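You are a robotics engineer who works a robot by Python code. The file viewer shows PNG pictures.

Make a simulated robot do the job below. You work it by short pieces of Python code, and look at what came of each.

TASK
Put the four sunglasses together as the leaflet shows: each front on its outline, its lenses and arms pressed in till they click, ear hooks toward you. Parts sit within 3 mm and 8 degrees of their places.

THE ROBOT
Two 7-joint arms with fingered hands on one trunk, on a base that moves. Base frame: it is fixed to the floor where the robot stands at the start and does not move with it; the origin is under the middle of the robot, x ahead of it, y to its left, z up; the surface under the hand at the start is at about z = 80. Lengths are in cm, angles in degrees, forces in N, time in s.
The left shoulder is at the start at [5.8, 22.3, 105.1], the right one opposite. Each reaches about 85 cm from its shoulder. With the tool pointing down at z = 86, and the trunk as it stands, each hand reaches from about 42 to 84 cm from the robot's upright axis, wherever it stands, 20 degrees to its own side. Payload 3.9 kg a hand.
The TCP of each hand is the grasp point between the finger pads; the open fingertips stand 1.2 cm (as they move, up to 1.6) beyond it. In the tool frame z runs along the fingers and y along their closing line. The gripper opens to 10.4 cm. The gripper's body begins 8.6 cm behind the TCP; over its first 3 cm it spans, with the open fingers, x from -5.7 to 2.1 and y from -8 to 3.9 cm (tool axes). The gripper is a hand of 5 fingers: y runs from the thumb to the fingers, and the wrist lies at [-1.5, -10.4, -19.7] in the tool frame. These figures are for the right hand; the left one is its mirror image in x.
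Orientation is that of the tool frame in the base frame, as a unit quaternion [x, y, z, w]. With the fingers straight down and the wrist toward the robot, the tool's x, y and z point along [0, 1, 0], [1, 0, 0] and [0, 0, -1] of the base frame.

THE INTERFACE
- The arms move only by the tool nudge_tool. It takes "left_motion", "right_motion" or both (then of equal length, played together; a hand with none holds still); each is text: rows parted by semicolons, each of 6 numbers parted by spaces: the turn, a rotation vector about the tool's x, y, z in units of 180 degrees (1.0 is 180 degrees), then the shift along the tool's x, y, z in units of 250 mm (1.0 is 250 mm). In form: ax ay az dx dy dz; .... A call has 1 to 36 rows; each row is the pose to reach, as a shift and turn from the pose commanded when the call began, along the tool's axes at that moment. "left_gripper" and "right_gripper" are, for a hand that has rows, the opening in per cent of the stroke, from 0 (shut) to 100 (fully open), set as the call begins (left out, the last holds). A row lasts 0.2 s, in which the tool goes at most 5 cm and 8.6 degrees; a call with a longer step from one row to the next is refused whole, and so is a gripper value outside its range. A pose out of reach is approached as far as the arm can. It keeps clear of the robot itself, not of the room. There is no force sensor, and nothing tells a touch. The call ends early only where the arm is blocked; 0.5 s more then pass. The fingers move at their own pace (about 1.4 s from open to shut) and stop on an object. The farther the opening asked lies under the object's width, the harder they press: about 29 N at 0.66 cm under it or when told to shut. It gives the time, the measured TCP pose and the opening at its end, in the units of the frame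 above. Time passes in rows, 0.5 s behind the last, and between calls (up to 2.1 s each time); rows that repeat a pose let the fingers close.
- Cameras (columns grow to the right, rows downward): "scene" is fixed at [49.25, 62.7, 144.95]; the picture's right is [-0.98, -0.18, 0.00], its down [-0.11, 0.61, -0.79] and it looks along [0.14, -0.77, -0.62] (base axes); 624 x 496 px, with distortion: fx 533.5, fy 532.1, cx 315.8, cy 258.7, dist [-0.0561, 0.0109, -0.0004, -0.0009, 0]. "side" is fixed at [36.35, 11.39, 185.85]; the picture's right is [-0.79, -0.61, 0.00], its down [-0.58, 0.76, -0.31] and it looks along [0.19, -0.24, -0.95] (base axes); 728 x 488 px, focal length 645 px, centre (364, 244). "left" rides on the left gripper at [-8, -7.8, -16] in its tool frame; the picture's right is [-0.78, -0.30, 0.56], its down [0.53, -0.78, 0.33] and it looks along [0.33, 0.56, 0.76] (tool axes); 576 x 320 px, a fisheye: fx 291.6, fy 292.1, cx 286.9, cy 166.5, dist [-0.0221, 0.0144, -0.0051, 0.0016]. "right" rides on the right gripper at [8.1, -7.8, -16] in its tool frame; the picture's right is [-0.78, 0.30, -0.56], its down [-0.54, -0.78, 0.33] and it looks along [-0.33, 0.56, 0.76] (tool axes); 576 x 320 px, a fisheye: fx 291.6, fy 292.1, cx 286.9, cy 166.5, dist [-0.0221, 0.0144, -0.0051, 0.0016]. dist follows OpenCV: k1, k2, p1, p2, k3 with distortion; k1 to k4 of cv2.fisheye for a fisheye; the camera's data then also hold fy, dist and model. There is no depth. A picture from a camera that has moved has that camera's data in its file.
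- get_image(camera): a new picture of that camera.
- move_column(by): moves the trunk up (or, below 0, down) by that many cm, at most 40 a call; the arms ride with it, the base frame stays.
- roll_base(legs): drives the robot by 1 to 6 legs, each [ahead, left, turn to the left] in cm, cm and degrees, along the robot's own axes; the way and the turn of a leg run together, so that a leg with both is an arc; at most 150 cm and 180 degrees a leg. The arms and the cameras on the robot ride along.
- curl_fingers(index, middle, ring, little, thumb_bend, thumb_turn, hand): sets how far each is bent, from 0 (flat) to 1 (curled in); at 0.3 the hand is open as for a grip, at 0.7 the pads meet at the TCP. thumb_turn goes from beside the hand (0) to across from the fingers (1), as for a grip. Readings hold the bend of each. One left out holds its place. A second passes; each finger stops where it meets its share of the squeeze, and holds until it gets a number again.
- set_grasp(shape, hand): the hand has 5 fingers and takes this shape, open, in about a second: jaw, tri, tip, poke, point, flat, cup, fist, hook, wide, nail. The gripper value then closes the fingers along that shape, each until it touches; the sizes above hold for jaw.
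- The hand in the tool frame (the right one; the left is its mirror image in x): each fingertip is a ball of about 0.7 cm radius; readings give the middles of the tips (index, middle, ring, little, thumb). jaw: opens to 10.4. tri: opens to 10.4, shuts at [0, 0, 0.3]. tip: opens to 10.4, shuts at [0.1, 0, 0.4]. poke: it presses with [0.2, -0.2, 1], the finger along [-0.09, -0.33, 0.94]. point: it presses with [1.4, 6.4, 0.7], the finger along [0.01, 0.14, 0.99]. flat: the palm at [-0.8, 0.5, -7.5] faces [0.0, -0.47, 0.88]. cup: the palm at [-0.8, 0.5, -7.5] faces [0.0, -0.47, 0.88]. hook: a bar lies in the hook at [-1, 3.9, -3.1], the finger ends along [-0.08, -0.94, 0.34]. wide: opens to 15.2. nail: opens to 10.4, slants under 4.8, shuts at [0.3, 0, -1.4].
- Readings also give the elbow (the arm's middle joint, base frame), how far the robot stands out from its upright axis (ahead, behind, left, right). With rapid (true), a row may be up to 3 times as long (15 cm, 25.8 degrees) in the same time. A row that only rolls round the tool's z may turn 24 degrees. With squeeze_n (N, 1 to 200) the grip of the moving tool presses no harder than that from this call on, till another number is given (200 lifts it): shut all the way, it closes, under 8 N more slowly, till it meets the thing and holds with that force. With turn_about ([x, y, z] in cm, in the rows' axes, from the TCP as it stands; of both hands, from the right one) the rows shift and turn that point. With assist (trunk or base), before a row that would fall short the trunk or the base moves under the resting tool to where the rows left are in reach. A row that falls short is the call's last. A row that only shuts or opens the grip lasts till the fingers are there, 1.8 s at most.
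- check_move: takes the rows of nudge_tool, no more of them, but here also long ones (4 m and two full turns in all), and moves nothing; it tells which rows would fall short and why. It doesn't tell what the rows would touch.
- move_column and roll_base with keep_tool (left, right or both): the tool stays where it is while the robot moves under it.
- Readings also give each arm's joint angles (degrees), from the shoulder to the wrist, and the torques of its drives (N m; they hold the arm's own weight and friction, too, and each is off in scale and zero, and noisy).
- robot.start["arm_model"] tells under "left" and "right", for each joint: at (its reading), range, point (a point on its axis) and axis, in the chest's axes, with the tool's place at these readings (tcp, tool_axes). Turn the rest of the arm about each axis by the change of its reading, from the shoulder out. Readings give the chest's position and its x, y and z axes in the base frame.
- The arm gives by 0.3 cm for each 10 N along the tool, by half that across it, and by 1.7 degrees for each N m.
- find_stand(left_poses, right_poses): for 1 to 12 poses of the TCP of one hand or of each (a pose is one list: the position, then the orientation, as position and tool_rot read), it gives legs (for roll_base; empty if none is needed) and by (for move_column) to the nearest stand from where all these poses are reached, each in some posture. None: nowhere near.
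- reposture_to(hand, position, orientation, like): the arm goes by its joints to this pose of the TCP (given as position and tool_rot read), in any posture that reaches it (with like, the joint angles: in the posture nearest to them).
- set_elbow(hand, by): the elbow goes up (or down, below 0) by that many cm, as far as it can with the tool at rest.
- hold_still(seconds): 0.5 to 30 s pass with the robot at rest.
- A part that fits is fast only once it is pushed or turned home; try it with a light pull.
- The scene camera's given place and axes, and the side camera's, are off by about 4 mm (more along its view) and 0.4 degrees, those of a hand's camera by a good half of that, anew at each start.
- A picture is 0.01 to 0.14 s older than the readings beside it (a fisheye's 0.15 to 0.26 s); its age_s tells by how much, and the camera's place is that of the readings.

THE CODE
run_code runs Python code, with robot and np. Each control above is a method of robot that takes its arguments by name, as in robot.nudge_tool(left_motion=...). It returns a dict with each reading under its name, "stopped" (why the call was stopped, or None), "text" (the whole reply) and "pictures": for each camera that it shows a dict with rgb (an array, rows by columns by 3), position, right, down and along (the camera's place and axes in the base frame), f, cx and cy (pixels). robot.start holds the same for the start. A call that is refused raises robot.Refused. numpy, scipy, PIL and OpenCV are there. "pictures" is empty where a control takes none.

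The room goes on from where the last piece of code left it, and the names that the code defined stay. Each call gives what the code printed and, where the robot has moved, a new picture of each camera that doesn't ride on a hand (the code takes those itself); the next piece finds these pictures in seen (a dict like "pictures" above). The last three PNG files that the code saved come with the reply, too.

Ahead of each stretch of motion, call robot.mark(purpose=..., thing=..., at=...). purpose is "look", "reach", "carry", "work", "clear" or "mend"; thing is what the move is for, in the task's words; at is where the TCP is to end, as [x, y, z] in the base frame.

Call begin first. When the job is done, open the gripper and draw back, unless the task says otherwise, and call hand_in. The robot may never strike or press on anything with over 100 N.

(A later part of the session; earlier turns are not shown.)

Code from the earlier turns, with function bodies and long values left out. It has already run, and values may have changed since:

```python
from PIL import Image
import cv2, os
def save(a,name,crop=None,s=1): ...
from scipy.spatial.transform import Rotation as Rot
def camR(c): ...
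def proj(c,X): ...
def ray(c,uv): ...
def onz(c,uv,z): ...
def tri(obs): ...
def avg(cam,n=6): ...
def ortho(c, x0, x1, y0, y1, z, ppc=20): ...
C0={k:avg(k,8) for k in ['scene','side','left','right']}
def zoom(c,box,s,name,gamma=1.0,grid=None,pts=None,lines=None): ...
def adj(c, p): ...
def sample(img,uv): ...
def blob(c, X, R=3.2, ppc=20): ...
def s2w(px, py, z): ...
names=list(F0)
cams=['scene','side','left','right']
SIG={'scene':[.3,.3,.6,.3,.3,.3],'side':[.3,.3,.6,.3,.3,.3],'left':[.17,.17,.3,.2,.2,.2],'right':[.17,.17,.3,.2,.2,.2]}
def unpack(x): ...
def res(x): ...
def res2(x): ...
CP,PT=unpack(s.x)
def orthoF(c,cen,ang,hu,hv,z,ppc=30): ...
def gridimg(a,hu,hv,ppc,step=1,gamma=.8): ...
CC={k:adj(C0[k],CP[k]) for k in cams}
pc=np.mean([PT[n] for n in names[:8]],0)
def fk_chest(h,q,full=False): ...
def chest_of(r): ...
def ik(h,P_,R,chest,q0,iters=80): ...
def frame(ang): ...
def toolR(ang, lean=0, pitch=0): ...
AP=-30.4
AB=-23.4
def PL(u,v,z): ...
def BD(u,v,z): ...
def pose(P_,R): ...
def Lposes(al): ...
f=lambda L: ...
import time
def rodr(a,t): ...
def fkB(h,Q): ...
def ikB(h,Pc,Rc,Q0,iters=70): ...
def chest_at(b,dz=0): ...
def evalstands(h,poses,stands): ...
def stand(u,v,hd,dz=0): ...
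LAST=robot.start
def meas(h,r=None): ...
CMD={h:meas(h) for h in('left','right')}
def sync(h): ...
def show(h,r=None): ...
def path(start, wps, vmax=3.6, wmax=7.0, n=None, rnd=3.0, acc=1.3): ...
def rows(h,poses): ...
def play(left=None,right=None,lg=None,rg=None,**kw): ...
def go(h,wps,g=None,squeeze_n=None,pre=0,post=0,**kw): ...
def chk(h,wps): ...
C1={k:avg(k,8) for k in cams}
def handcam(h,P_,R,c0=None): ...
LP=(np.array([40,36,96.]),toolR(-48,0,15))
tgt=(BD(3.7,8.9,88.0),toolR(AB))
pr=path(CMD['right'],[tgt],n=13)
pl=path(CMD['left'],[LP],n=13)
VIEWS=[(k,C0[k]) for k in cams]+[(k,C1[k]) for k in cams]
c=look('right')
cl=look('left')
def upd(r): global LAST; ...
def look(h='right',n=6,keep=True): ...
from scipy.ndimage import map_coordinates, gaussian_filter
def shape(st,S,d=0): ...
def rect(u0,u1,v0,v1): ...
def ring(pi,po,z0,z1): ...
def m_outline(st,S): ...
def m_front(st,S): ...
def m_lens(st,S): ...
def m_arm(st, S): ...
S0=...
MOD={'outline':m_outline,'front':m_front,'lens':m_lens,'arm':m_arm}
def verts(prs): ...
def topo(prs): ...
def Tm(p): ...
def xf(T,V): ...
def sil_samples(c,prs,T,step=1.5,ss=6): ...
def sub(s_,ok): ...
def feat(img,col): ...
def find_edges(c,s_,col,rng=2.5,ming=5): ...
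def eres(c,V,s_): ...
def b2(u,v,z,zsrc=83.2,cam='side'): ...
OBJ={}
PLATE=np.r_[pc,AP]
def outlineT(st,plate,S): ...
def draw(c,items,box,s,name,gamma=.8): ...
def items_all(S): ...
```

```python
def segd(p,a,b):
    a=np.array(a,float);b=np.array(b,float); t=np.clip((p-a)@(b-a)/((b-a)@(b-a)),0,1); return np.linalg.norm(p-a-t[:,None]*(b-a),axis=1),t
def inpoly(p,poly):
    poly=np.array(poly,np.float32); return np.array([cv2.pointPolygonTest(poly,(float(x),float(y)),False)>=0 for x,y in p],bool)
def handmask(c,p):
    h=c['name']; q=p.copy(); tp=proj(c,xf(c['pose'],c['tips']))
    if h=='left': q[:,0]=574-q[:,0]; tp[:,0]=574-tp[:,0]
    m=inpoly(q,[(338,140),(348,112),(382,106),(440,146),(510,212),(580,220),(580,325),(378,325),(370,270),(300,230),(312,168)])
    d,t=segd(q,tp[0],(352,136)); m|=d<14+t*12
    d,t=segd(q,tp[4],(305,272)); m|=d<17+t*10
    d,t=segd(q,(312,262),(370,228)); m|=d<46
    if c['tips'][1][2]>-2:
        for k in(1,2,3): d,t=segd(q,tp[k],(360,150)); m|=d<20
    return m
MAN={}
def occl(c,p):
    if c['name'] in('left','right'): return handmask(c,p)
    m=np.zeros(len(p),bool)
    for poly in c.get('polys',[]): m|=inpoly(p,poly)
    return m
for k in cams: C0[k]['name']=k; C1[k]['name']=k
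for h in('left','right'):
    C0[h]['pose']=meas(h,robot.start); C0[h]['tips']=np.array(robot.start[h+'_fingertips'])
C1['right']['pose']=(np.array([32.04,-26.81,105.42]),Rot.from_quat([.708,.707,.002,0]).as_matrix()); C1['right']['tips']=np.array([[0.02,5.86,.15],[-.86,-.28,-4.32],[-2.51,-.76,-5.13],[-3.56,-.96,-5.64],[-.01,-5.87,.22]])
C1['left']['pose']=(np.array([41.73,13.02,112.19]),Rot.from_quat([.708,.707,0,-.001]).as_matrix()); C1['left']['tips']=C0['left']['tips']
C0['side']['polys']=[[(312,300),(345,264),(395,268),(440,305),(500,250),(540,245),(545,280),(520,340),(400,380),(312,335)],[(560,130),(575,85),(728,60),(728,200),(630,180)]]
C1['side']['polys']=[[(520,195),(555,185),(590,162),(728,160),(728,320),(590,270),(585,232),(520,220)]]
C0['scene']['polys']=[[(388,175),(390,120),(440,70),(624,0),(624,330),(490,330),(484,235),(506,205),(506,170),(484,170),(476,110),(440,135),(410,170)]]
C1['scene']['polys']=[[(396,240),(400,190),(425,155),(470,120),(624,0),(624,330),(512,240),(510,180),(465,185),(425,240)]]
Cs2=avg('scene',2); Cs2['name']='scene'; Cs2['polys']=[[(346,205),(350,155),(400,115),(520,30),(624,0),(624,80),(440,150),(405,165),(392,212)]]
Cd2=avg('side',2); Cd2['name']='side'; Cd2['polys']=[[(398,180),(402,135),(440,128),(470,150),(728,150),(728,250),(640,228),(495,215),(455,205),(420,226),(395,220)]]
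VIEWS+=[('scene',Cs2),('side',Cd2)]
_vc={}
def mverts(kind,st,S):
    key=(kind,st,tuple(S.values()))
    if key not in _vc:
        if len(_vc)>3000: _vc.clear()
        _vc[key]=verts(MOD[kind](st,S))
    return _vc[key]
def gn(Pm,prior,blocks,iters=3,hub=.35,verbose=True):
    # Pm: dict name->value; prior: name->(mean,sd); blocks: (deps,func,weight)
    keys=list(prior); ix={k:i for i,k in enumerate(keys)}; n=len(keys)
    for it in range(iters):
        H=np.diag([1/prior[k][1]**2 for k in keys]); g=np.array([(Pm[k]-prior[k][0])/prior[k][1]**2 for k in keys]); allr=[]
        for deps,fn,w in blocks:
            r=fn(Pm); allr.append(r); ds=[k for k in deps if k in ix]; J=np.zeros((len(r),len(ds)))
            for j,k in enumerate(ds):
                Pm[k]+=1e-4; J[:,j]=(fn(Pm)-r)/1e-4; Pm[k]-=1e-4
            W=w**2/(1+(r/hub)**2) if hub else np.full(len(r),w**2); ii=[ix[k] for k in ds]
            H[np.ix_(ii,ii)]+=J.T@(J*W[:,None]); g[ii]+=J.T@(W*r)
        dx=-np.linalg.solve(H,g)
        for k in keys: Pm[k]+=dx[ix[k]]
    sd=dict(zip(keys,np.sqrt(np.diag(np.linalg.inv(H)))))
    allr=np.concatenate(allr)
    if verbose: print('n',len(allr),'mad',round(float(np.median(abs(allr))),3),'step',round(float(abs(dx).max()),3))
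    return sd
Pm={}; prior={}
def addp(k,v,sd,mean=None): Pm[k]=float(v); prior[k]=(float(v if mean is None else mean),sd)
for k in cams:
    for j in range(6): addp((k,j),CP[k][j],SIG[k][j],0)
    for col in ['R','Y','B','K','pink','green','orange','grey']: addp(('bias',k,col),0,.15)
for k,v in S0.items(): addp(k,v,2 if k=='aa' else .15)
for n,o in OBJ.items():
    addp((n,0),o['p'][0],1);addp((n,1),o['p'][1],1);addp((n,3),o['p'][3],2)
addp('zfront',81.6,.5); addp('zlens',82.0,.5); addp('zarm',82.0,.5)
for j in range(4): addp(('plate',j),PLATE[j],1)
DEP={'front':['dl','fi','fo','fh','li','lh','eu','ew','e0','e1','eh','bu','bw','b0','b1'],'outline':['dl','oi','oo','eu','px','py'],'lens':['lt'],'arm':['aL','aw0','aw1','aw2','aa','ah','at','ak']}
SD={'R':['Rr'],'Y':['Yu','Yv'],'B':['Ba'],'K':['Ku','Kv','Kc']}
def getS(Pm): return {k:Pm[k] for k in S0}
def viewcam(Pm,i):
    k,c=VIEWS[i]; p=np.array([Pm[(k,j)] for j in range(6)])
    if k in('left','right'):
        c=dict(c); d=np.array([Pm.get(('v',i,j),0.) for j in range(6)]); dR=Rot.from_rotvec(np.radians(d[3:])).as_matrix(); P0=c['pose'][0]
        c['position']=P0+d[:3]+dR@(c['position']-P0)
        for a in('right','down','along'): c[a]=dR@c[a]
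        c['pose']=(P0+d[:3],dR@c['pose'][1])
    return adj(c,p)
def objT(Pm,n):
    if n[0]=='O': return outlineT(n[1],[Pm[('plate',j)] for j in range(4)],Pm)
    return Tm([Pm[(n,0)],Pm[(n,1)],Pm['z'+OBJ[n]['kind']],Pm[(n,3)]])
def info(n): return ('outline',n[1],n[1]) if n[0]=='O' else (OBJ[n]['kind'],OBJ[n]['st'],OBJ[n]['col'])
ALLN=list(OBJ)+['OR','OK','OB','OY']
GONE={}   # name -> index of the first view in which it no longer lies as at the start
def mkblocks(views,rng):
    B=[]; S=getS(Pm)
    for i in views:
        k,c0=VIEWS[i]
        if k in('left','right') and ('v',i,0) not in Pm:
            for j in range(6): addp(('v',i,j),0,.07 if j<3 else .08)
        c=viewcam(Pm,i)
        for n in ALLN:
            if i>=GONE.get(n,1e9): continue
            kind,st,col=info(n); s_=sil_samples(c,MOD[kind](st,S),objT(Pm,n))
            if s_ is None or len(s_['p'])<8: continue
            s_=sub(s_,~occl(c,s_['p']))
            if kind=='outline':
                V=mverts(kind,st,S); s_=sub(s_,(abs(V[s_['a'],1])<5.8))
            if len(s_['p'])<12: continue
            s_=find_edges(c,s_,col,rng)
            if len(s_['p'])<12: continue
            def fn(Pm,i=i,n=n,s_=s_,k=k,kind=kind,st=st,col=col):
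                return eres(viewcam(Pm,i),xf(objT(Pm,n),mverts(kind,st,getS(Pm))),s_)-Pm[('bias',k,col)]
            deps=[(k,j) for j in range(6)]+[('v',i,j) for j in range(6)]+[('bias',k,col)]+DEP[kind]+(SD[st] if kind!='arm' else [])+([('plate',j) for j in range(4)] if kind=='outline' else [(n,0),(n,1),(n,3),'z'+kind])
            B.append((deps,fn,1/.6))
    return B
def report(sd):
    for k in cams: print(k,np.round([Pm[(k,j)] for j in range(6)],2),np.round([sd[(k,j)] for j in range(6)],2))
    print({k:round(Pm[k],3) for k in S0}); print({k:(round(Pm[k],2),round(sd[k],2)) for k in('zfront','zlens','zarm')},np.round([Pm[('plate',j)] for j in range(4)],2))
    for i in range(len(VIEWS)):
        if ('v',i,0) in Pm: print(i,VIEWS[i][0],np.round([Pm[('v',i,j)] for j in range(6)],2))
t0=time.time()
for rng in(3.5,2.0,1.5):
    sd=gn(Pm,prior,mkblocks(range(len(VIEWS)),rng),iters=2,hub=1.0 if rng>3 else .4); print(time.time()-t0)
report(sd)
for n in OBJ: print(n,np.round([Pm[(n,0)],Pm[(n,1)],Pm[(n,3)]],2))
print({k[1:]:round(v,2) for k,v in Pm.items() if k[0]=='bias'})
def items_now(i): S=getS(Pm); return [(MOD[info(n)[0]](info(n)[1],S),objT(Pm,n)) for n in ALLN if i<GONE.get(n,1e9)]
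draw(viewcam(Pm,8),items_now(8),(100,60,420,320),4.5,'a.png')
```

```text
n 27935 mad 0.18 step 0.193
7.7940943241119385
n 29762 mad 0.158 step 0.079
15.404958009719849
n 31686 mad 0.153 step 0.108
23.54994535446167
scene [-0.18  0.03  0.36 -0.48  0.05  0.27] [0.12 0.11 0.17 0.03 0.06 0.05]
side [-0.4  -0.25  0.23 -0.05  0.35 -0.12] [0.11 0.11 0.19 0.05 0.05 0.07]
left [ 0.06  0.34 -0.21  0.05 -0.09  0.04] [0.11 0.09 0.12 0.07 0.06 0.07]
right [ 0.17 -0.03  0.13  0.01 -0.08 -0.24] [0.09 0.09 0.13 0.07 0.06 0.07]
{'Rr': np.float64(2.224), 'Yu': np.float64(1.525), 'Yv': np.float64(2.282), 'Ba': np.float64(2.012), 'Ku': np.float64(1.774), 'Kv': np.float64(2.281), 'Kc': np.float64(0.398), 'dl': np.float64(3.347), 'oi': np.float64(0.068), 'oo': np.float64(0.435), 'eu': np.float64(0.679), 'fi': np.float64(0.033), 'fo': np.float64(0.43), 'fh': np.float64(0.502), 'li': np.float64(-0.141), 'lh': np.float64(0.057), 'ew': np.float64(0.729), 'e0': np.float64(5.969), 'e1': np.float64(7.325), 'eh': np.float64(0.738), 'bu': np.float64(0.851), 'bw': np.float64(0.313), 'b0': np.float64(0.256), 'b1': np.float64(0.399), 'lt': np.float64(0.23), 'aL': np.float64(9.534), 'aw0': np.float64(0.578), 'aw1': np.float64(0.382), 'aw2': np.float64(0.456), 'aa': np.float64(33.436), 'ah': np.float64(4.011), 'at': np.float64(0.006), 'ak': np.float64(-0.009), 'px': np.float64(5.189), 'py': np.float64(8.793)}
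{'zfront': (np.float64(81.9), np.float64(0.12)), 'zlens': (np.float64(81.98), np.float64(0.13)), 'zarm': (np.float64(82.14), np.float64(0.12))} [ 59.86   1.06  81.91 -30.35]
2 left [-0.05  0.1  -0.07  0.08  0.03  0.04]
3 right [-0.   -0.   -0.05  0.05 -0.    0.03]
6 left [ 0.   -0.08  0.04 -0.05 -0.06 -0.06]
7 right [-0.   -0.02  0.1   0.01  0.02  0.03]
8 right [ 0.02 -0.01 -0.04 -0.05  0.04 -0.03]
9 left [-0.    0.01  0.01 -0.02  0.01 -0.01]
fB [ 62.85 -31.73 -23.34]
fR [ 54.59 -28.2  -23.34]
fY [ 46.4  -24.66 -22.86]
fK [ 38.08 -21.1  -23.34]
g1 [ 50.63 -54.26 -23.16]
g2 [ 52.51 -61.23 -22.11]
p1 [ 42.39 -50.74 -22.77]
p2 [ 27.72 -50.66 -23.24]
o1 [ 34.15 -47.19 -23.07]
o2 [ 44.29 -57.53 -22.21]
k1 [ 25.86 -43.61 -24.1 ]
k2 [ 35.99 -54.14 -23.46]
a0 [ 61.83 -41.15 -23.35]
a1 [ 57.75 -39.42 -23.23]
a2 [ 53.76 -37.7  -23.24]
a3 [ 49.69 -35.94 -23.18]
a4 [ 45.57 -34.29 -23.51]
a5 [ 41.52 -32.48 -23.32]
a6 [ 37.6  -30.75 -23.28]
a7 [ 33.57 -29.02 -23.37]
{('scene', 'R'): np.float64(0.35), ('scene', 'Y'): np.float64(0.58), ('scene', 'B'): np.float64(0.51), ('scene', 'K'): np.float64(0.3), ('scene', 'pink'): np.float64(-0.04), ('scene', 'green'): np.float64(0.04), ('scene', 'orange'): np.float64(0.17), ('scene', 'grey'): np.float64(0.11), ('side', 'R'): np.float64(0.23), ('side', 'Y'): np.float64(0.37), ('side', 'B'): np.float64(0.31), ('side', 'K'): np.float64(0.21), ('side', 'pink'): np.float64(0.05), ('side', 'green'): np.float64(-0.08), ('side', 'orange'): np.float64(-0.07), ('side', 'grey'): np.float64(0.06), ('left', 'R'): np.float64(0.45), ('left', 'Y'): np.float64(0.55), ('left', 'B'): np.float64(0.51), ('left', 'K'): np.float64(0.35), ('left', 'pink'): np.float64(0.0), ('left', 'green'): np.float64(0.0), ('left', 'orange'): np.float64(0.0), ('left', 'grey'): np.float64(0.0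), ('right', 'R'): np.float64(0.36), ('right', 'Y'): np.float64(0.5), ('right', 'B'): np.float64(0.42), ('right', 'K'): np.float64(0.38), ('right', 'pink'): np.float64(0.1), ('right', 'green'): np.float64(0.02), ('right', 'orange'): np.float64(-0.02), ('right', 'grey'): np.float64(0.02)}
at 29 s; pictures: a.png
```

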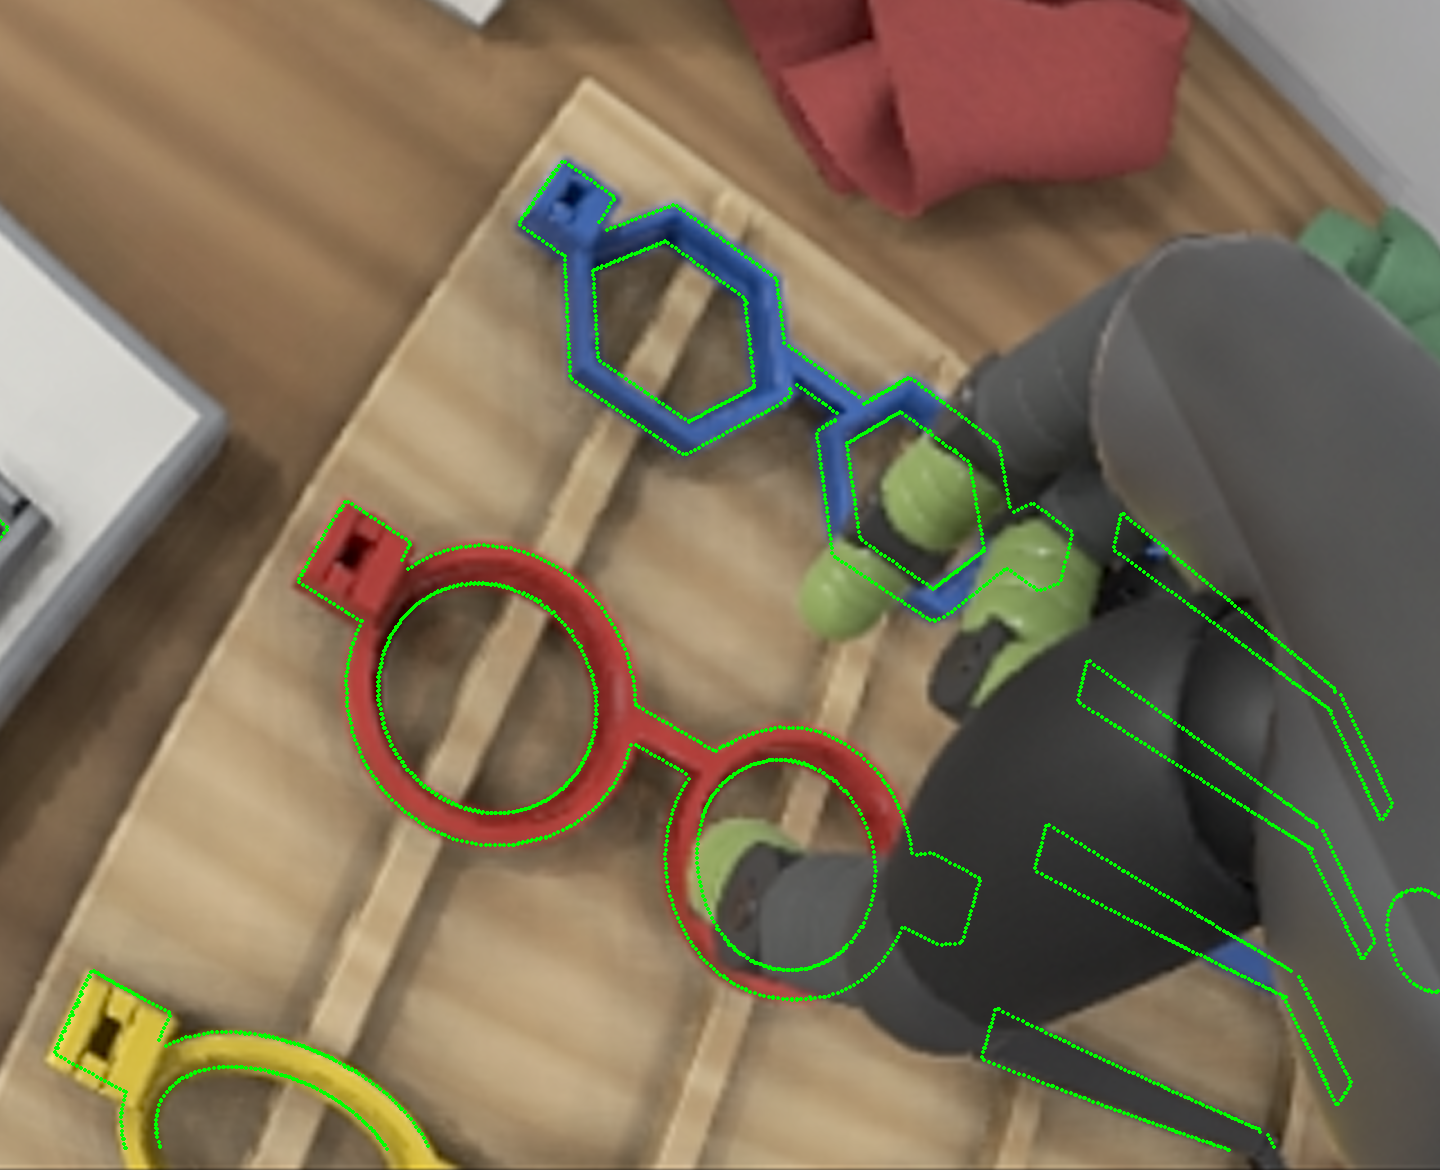

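```python
cv=viewcam(Pm,8)
def ball(cv,X,r):
    d=X-cv['position']; d/=np.linalg.norm(d); a=np.cross(d,[0,0,1.]); a/=np.linalg.norm(a); b=np.cross(d,a); t=np.linspace(0,2*np.pi,40)
    return proj(cv,X+r*(np.cos(t)[:,None]*a+np.sin(t)[:,None]*b))
tp=xf(cv['pose'],cv['tips'])
zoom(cv,(240,160,330,280),11,'a.png',.8,pts=np.r_[ball(cv,tp[0],.7),ball(cv,tp[4],.7),proj(cv,tp[[0,4]])])
cv2_=adj(Cs2,[Pm[('scene',j)] for j in range(6)])
zoom(cv2_,(345,175,400,215),22,'b.png',.8,pts=np.r_[ball(cv2_,tp[0],.7),ball(cv2_,tp[4],.7),proj(cv2_,tp[[0,4]])])
a=zoom(cv,(160,165,260,255),9,None,.7); b=zoom(cv,(105,270,155,320),12,None,.7)
im=Image.new('RGB',(1500,810)); im.paste(a,(0,0)); im.paste(b,(900,0)); im.save('c.png')
```

```text
at 29 s; pictures: a.png, b.png, c.png
```

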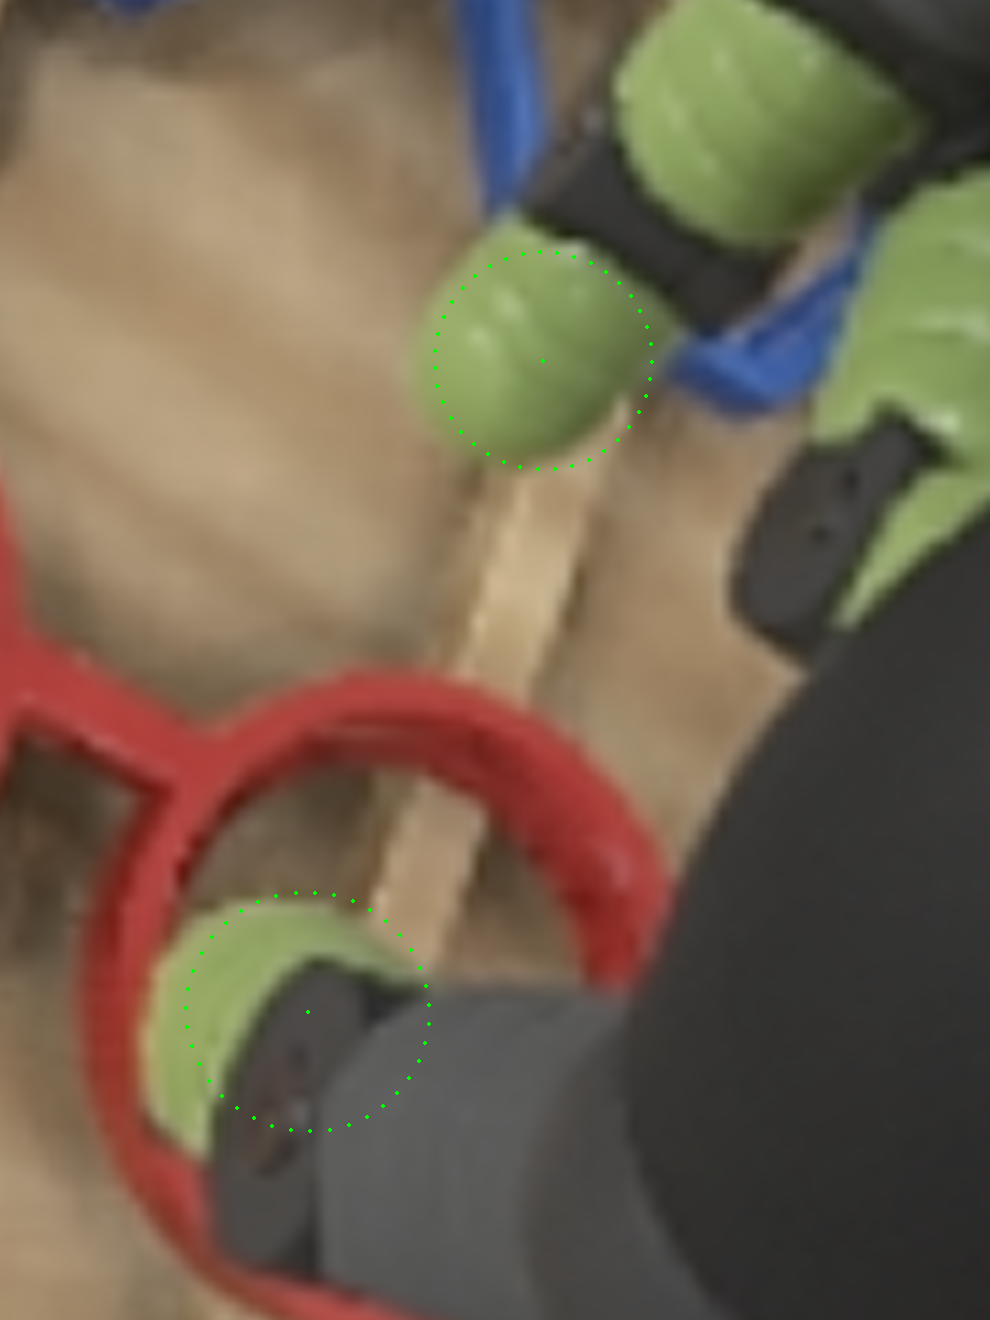

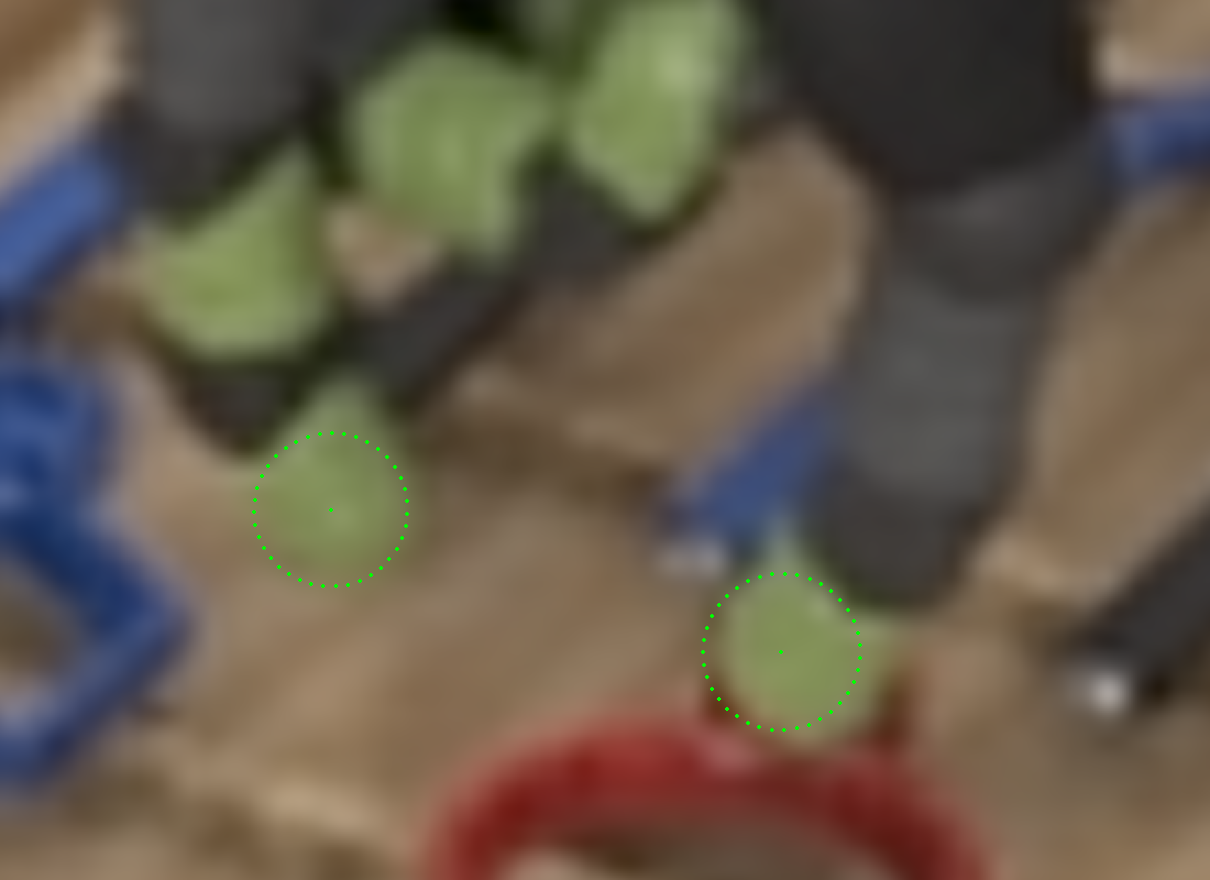

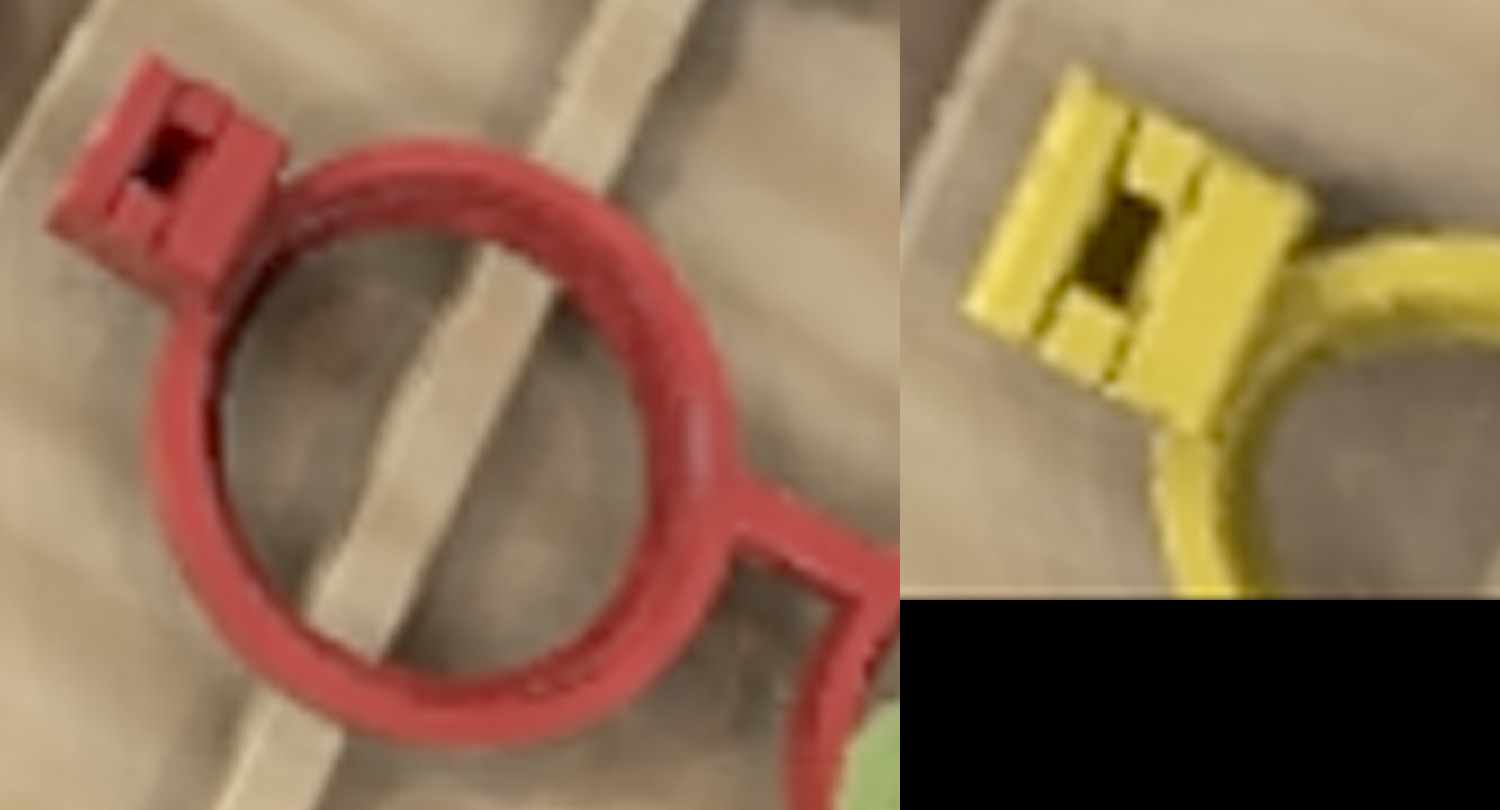

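```python
TIPOBS=[(8,0,np.array([287.4,191.8]))]
def tipblocks():
    B=[]
    for i,f_,uv in TIPOBS:
        k=VIEWS[i][0]
        def fn(Pm,i=i,f_=f_,uv=uv):
            c=viewcam(Pm,i); return proj(c,xf(c['pose'],c['tips'][f_]))-uv
        B.append(([(k,j) for j in range(6)],fn,1/.5))
    return B
prior['at']=(.5,.01); Pm['at']=.5; prior['fh']=(.6,.02); prior['lh']=(.15,.01); prior['b0']=(0.05,.02)
for rng in(1.5,1.5):
    sd=gn(Pm,prior,mkblocks(range(len(VIEWS)),rng)+tipblocks(),iters=2,hub=.5)
for k in Pm: Pm[k]=float(Pm[k])
report(sd)
cv=viewcam(Pm,8); T=objT(Pm,'fR'); print(T[0])
gridimg(orthoF(cv,T[0],-23.33,6,9,T[0][2],70),6,9,70).save('a.png')
gridimg(orthoF(cv,T[0],-23.33,6,9,T[0][2]+.6,70),6,9,70).save('b.png')
gridimg(orthoF(viewcam(Pm,7),T[0],-23.33,22,10,T[0][2],32),22,10,32).save('c.png')
```

```text
n 28525 mad 0.165 step 0.123
n 28402 mad 0.164 step 0.033
scene [-0.19  0.03  0.24 -0.46  0.07  0.25] [0.12 0.08 0.17 0.03 0.06 0.05]
side [-0.44 -0.44  0.07 -0.14  0.39 -0.14] [0.1  0.1  0.17 0.05 0.05 0.07]
left [ 0.04  0.34 -0.3   0.05 -0.09  0.03] [0.1  0.08 0.11 0.07 0.06 0.07]
right [ 0.27 -0.01  0.09 -0.02 -0.1  -0.27] [0.04 0.04 0.12 0.07 0.06 0.07]
{'Rr': 2.228, 'Yu': 1.532, 'Yv': 2.286, 'Ba': 2.014, 'Ku': 1.776, 'Kv': 2.282, 'Kc': 0.396, 'dl': 3.351, 'oi': 0.049, 'oo': 0.454, 'eu': 0.674, 'fi': 0.037, 'fo': 0.439, 'fh': 0.566, 'li': -0.158, 'lh': 0.101, 'ew': 0.745, 'e0': 5.965, 'e1': 7.343, 'eh': 0.791, 'bu': 0.886, 'bw': 0.27, 'b0': 0.065, 'b1': 0.476, 'lt': 0.215, 'aL': 9.507, 'aw0': 0.545, 'aw1': 0.352, 'aw2': 0.377, 'aa': 33.215, 'ah': 3.986, 'at': 0.381, 'ak': 0.015, 'px': 5.195, 'py': 8.807}
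{'zfront': (81.89, np.float64(0.1)), 'zlens': (82.01, np.float64(0.11)), 'zarm': (82.34, np.float64(0.1))} [ 59.85   1.04  81.92 -30.34]
2 left [-0.05  0.08 -0.07  0.08  0.01  0.05]
3 right [-0.01 -0.02 -0.07  0.08 -0.02  0.04]
6 left [ 0.   -0.07  0.04 -0.05 -0.05 -0.06]
7 right [-0.03 -0.01  0.13  0.02  0.03  0.03]
8 right [ 0.05  0.01 -0.06 -0.08  0.06 -0.03]
9 left [-0.    0.02  0.01 -0.01  0.02 -0.01]
[ 54.57091448 -28.26163296  81.89063404]
at 29 s; pictures: a.png, b.png, c.png
```

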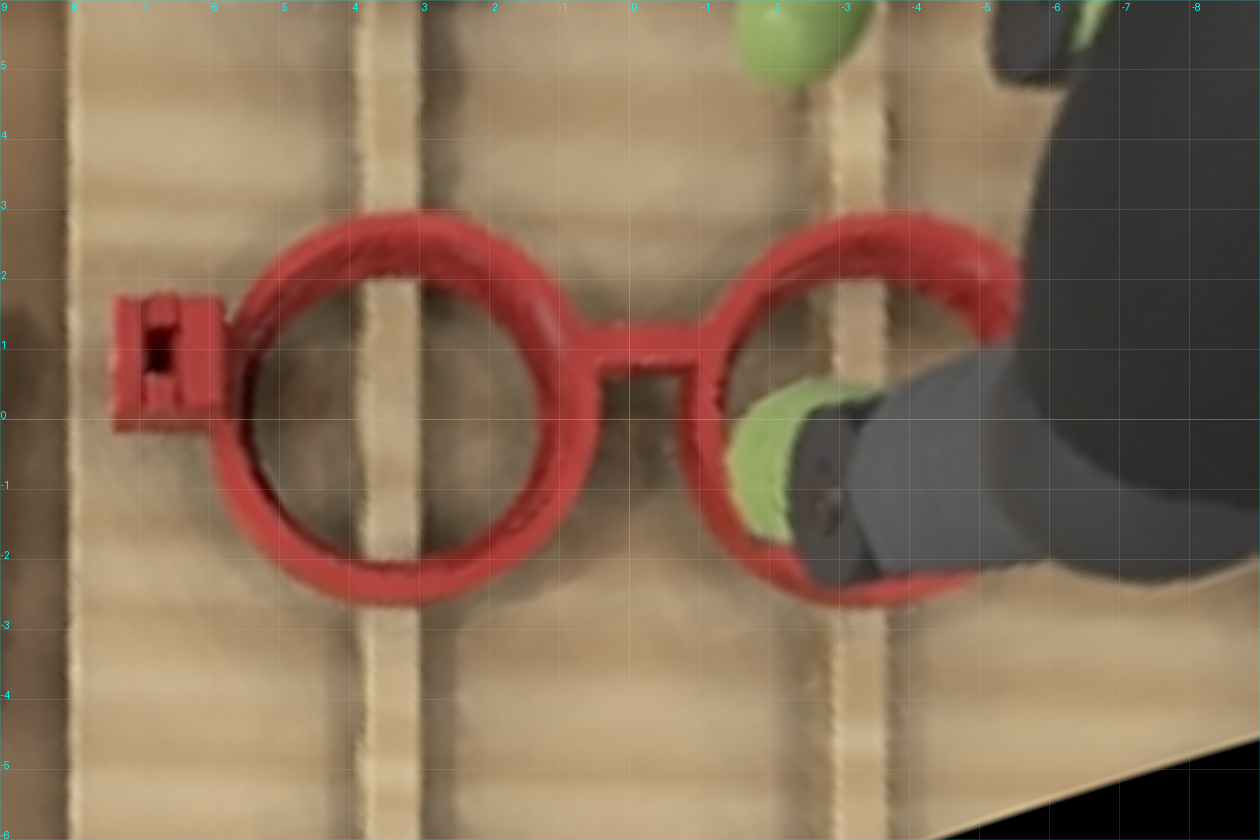

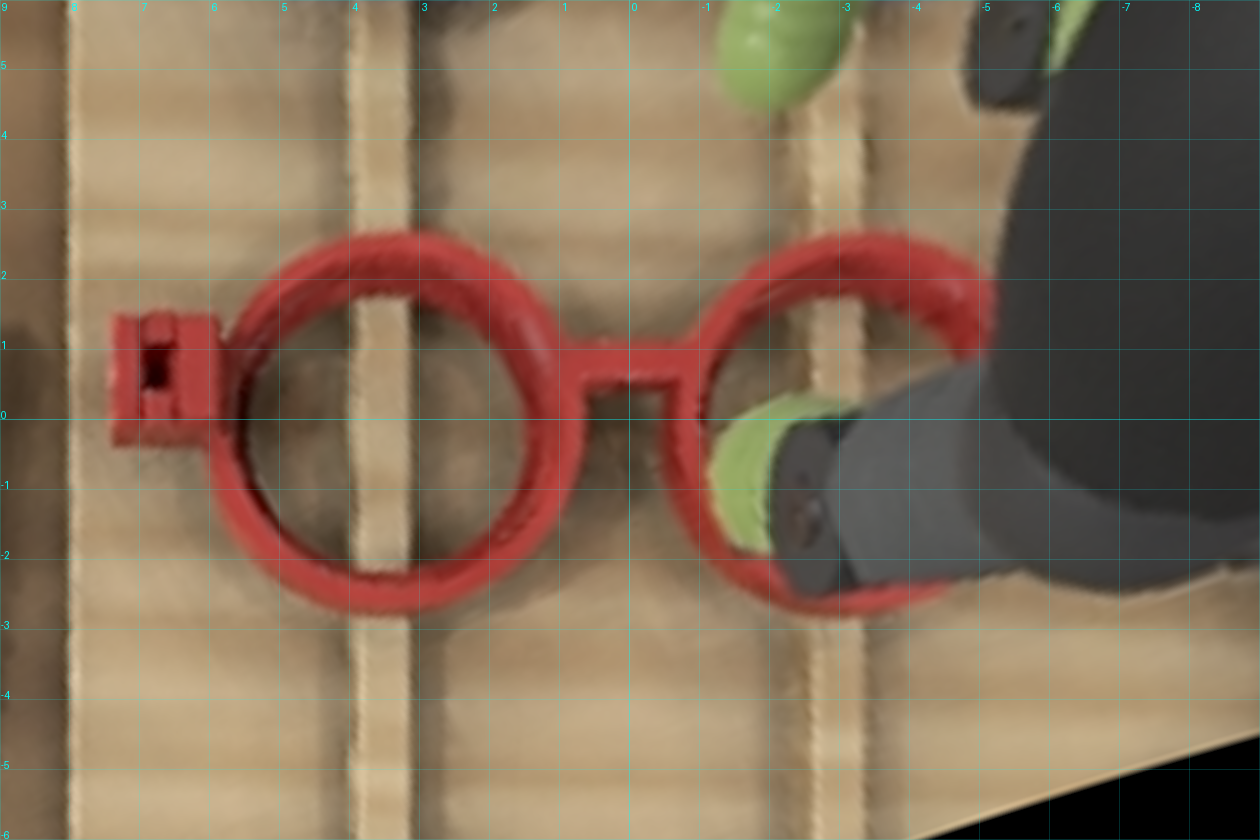

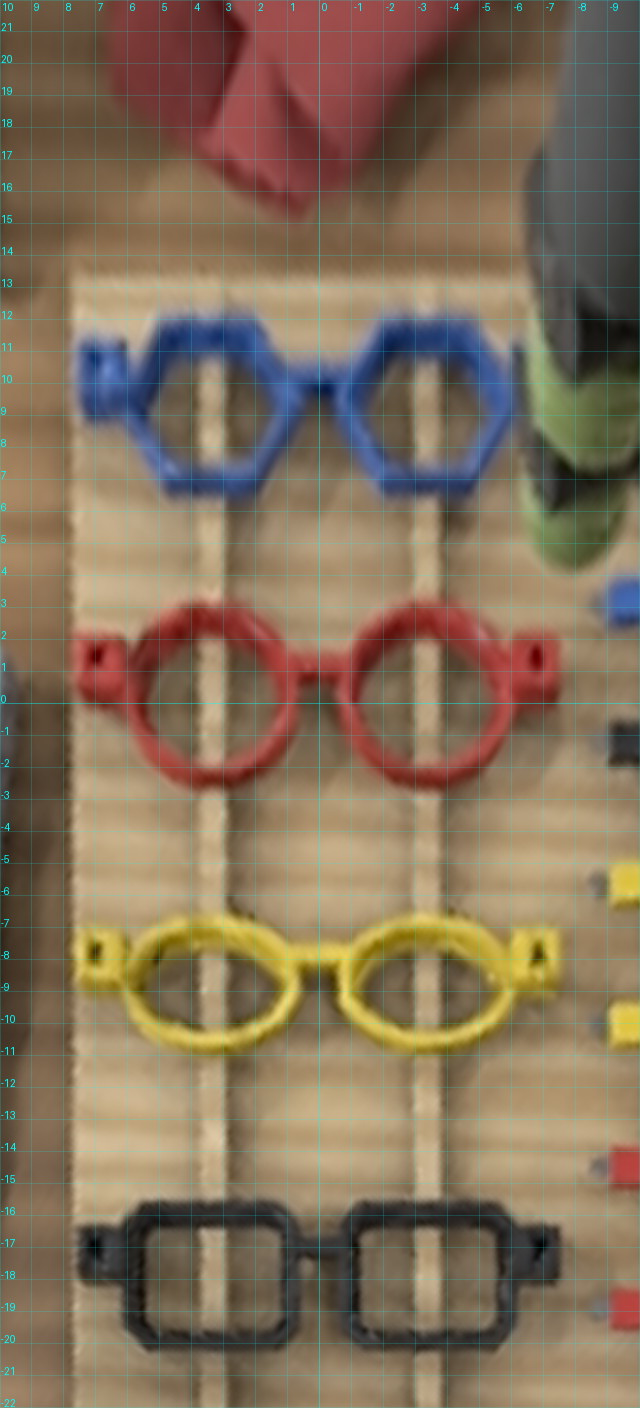

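```python
AB=-23.33; AP=Pm[('plate',3)]
def PL(u,v,z): return np.array([Pm[('plate',0)],Pm[('plate',1)],0])+frame(Pm[('plate',3)])@np.array([u,v,z])
def up(T,d): return (T[0]+np.array([0,0,d]),T[1])
def at(T): return [float(x) for x in np.round(T[0],1)]
T=objT(Pm,'fR'); G=(xf(T,np.array([0,-3.35,.64])),toolR(AB+25)); print(G[0])
robot.mark(purpose='reach',thing='red front',at=at(G))
go('right',[up(G,3.0),G],g=61,vmax=2.2,wmax=6,rnd=1.0,acc=.8)
print(LAST['right_fingertips'])
c=look(); iv=len(VIEWS)-1
sd=gn(Pm,prior,mkblocks(range(len(VIEWS)),2.5)+tipblocks(),iters=2,hub=.5); report(sd)
cv=viewcam(Pm,iv); tp=xf(cv['pose'],cv['tips']); T=objT(Pm,'fR'); print((tp[[0,4]]-T[0])@T[1])
zoom(cv,(120,90,380,320),5,'a.png',.8,pts=np.r_[ball(cv,tp[0],.7),ball(cv,tp[4],.7)])
```

```text
[ 53.24497007 -31.33805481  82.53063404]
right t 31.0 pos [ 53.   -31.11  82.47] meas-cmd [-0.24  0.23 -0.06] [-0.17  0.32 -0.05] w 6.37 q [-33.1, 116.7, 18.5, 91.9, 98.3, -27.8, 18.5]
[[0.05, 3.87, 0.38], [-0.92, -0.34, -4.69], [-2.47, -0.75, -5.59], [-3.55, -0.82, -6.11], [0.01, -4.03, 0.35]]
n 30538 mad 0.18 step 0.041
scene [-0.2   0.03  0.22 -0.45  0.07  0.26] [0.11 0.08 0.16 0.03 0.06 0.05]
side [-0.49 -0.49  0.05 -0.16  0.41 -0.14] [0.1  0.1  0.17 0.05 0.05 0.07]
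left [ 0.04  0.34 -0.32  0.05 -0.09  0.03] [0.1  0.07 0.11 0.07 0.06 0.07]
right [ 0.29 -0.01  0.07 -0.02 -0.15 -0.27] [0.04 0.04 0.12 0.06 0.05 0.07]
{'Rr': np.float64(2.229), 'Yu': np.float64(1.532), 'Yv': np.float64(2.284), 'Ba': np.float64(2.016), 'Ku': np.float64(1.777), 'Kv': np.float64(2.284), 'Kc': np.float64(0.397), 'dl': np.float64(3.351), 'oi': np.float64(0.054), 'oo': np.float64(0.447), 'eu': np.float64(0.664), 'fi': np.float64(0.054), 'fo': np.float64(0.427), 'fh': np.float64(0.588), 'li': np.float64(-0.15), 'lh': np.float64(0.118), 'ew': np.float64(0.754), 'e0': np.float64(5.971), 'e1': np.float64(7.344), 'eh': np.float64(0.815), 'bu': np.float64(0.904), 'bw': np.float64(0.259), 'b0': np.float64(0.052), 'b1': np.float64(0.469), 'lt': np.float64(0.214), 'aL': np.float64(9.5), 'aw0': np.float64(0.544), 'aw1': np.float64(0.353), 'aw2': np.float64(0.376), 'aa': np.float64(33.183), 'ah': np.float64(3.983), 'at': np.float64(0.361), 'ak': np.float64(0.012), 'px': np.float64(5.197), 'py': np.float64(8.809)}
{'zfront': (np.float64(81.9), np.float64(0.1)), 'zlens': (np.float64(82.02), np.float64(0.1)), 'zarm': (np.float64(82.34), np.float64(0.1))} [ 59.85   1.04  81.93 -30.35]
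2 left [-0.05  0.08 -0.07  0.08  0.01  0.05]
3 right [-0.   -0.02 -0.06  0.04 -0.03  0.03]
6 left [ 0.   -0.07  0.05 -0.05 -0.05 -0.06]
7 right [-0.02 -0.02  0.13 -0.01  0.02  0.02]
8 right [ 0.06 -0.01 -0.07 -0.09  0.1  -0.04]
9 left [-0.    0.02  0.01 -0.01  0.02 -0.01]
12 right [-0.03  0.03 -0.01  0.11 -0.    0.05]
[[ 3.118845   -1.54545847  0.15797325]
 [-4.02576938 -4.91613069  0.23249987]]
at 31 s; pictures: scene, side, a.png
```

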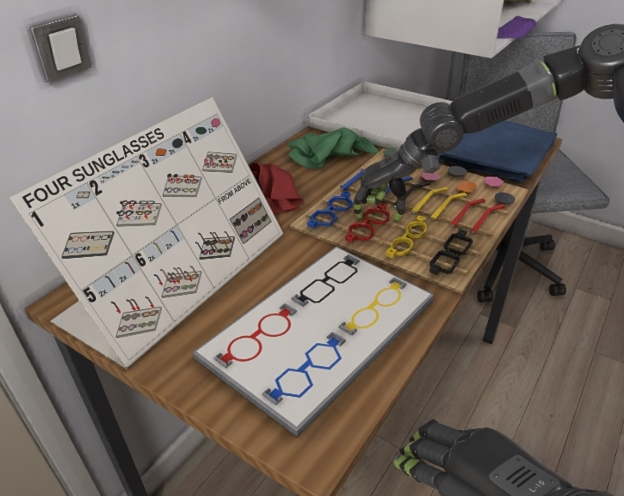

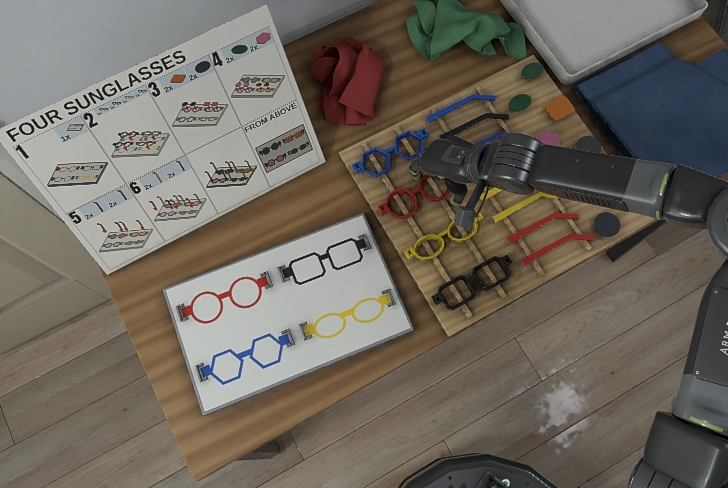

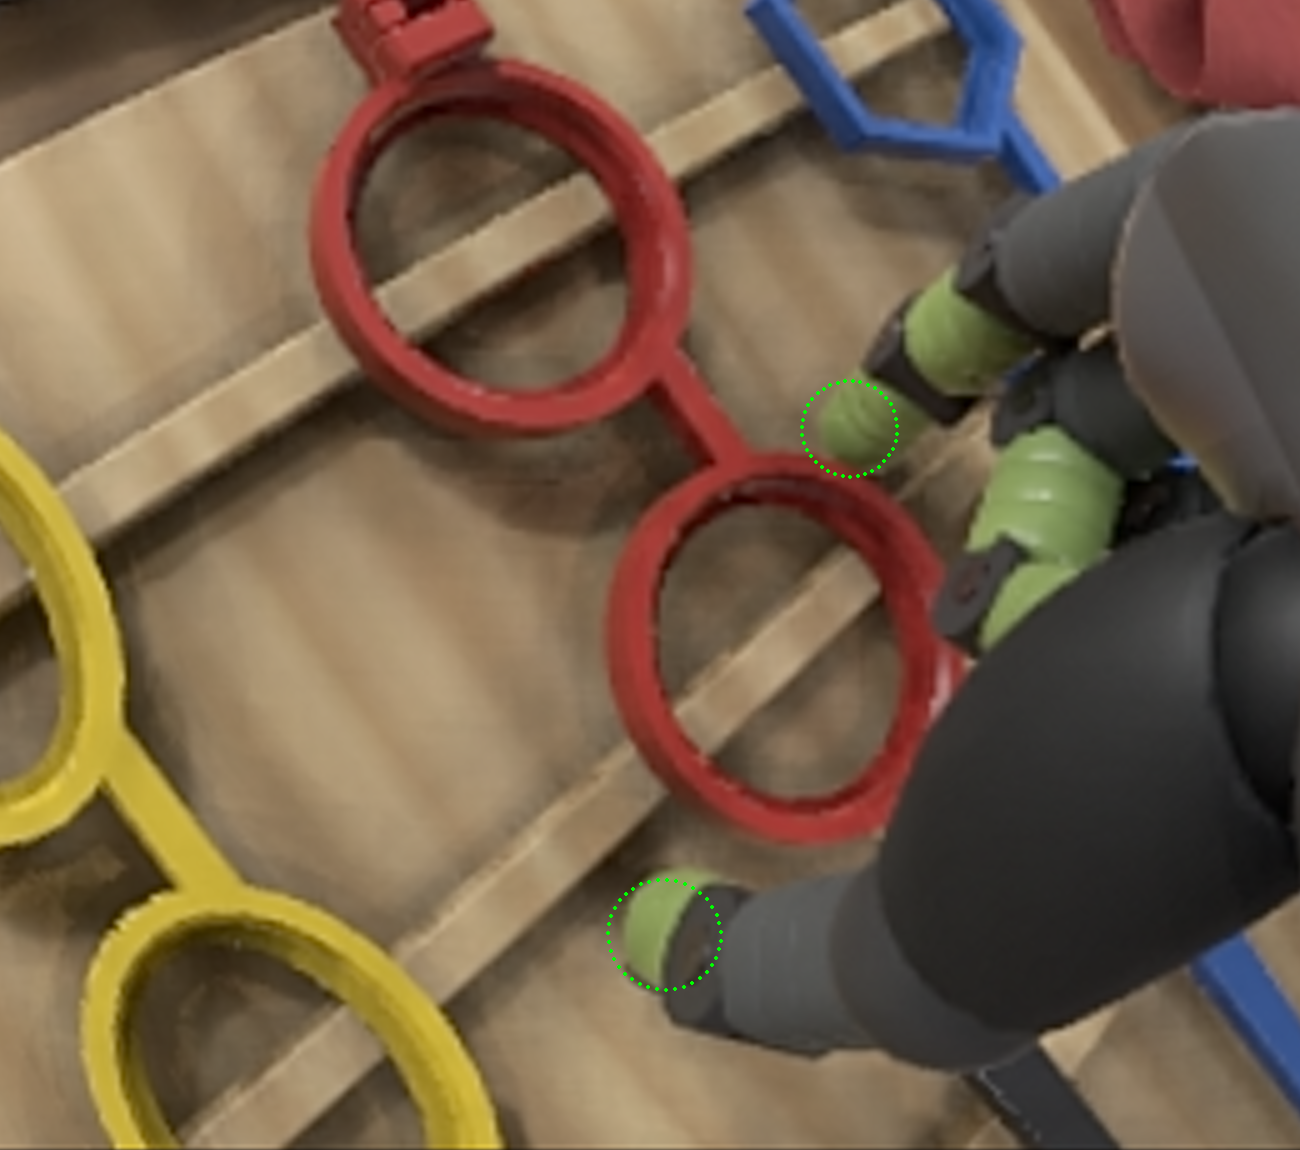

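```python
for i,(k,c_) in enumerate(VIEWS):
    if k in('left','right'):
        P_,R=c_['pose']; print(i,k,np.round(R.T@(c_['position']-P_),2),np.round((camR(c_)@R).ravel(),4))
r=upd(robot.hold_still(seconds=.5)); show('right'); print(r['right_fingertips'],r['right_joint torques'],r['chest position'],r['robot x, y, heading'])
```

```text
2 left [ -8.02  -7.64 -15.99] [-0.7768 -0.2978  0.5549  0.5345 -0.7777  0.3309  0.333   0.5536  0.7634]
3 right [  7.99  -7.69 -15.88] [-0.7752  0.2966 -0.5576 -0.5345 -0.7783  0.3293 -0.3364  0.5533  0.762 ]
6 left [ -7.95  -7.79 -15.93] [-0.7757 -0.2959  0.5574  0.5345 -0.7776  0.331   0.3355  0.5547  0.7615]
7 right [  8.02  -7.8  -15.69] [-0.7764  0.2967 -0.5561 -0.5339 -0.7784  0.3303 -0.335   0.5532  0.7627]
8 right [  8.08  -7.92 -15.83] [-0.7759  0.2978 -0.5563 -0.5355 -0.7768  0.3313 -0.3334  0.5548  0.7622]
9 left [ -8.    -7.79 -16.06] [-0.7779 -0.2955  0.5546  0.5331 -0.7777  0.3332  0.3328  0.5548  0.7625]
12 right [  7.88  -7.72 -15.93] [-0.7771  0.2943 -0.5564 -0.5338 -0.7766  0.3347 -0.3336  0.5571  0.7607]
right t 31.5 pos [ 53.   -31.1   82.49] meas-cmd [-0.24  0.24 -0.04] [-0.17  0.32 -0.05] w 6.37 q [-33.1, 116.7, 18.5, 92.0, 98.2, -27.8, 18.6]
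[[0.05, 3.87, 0.38], [-0.92, -0.34, -4.69], [-2.47, -0.75, -5.59], [-3.55, -0.82, -6.11], [0.01, -4.03, 0.35]] [12.13, 9.83, 6.64, -1.97, -0.12, 0.56, 0.07] [0.04, 15.05, 105.76] [-1.95, 15.01, -0.2]
at 31 s; pictures: scene, side
```

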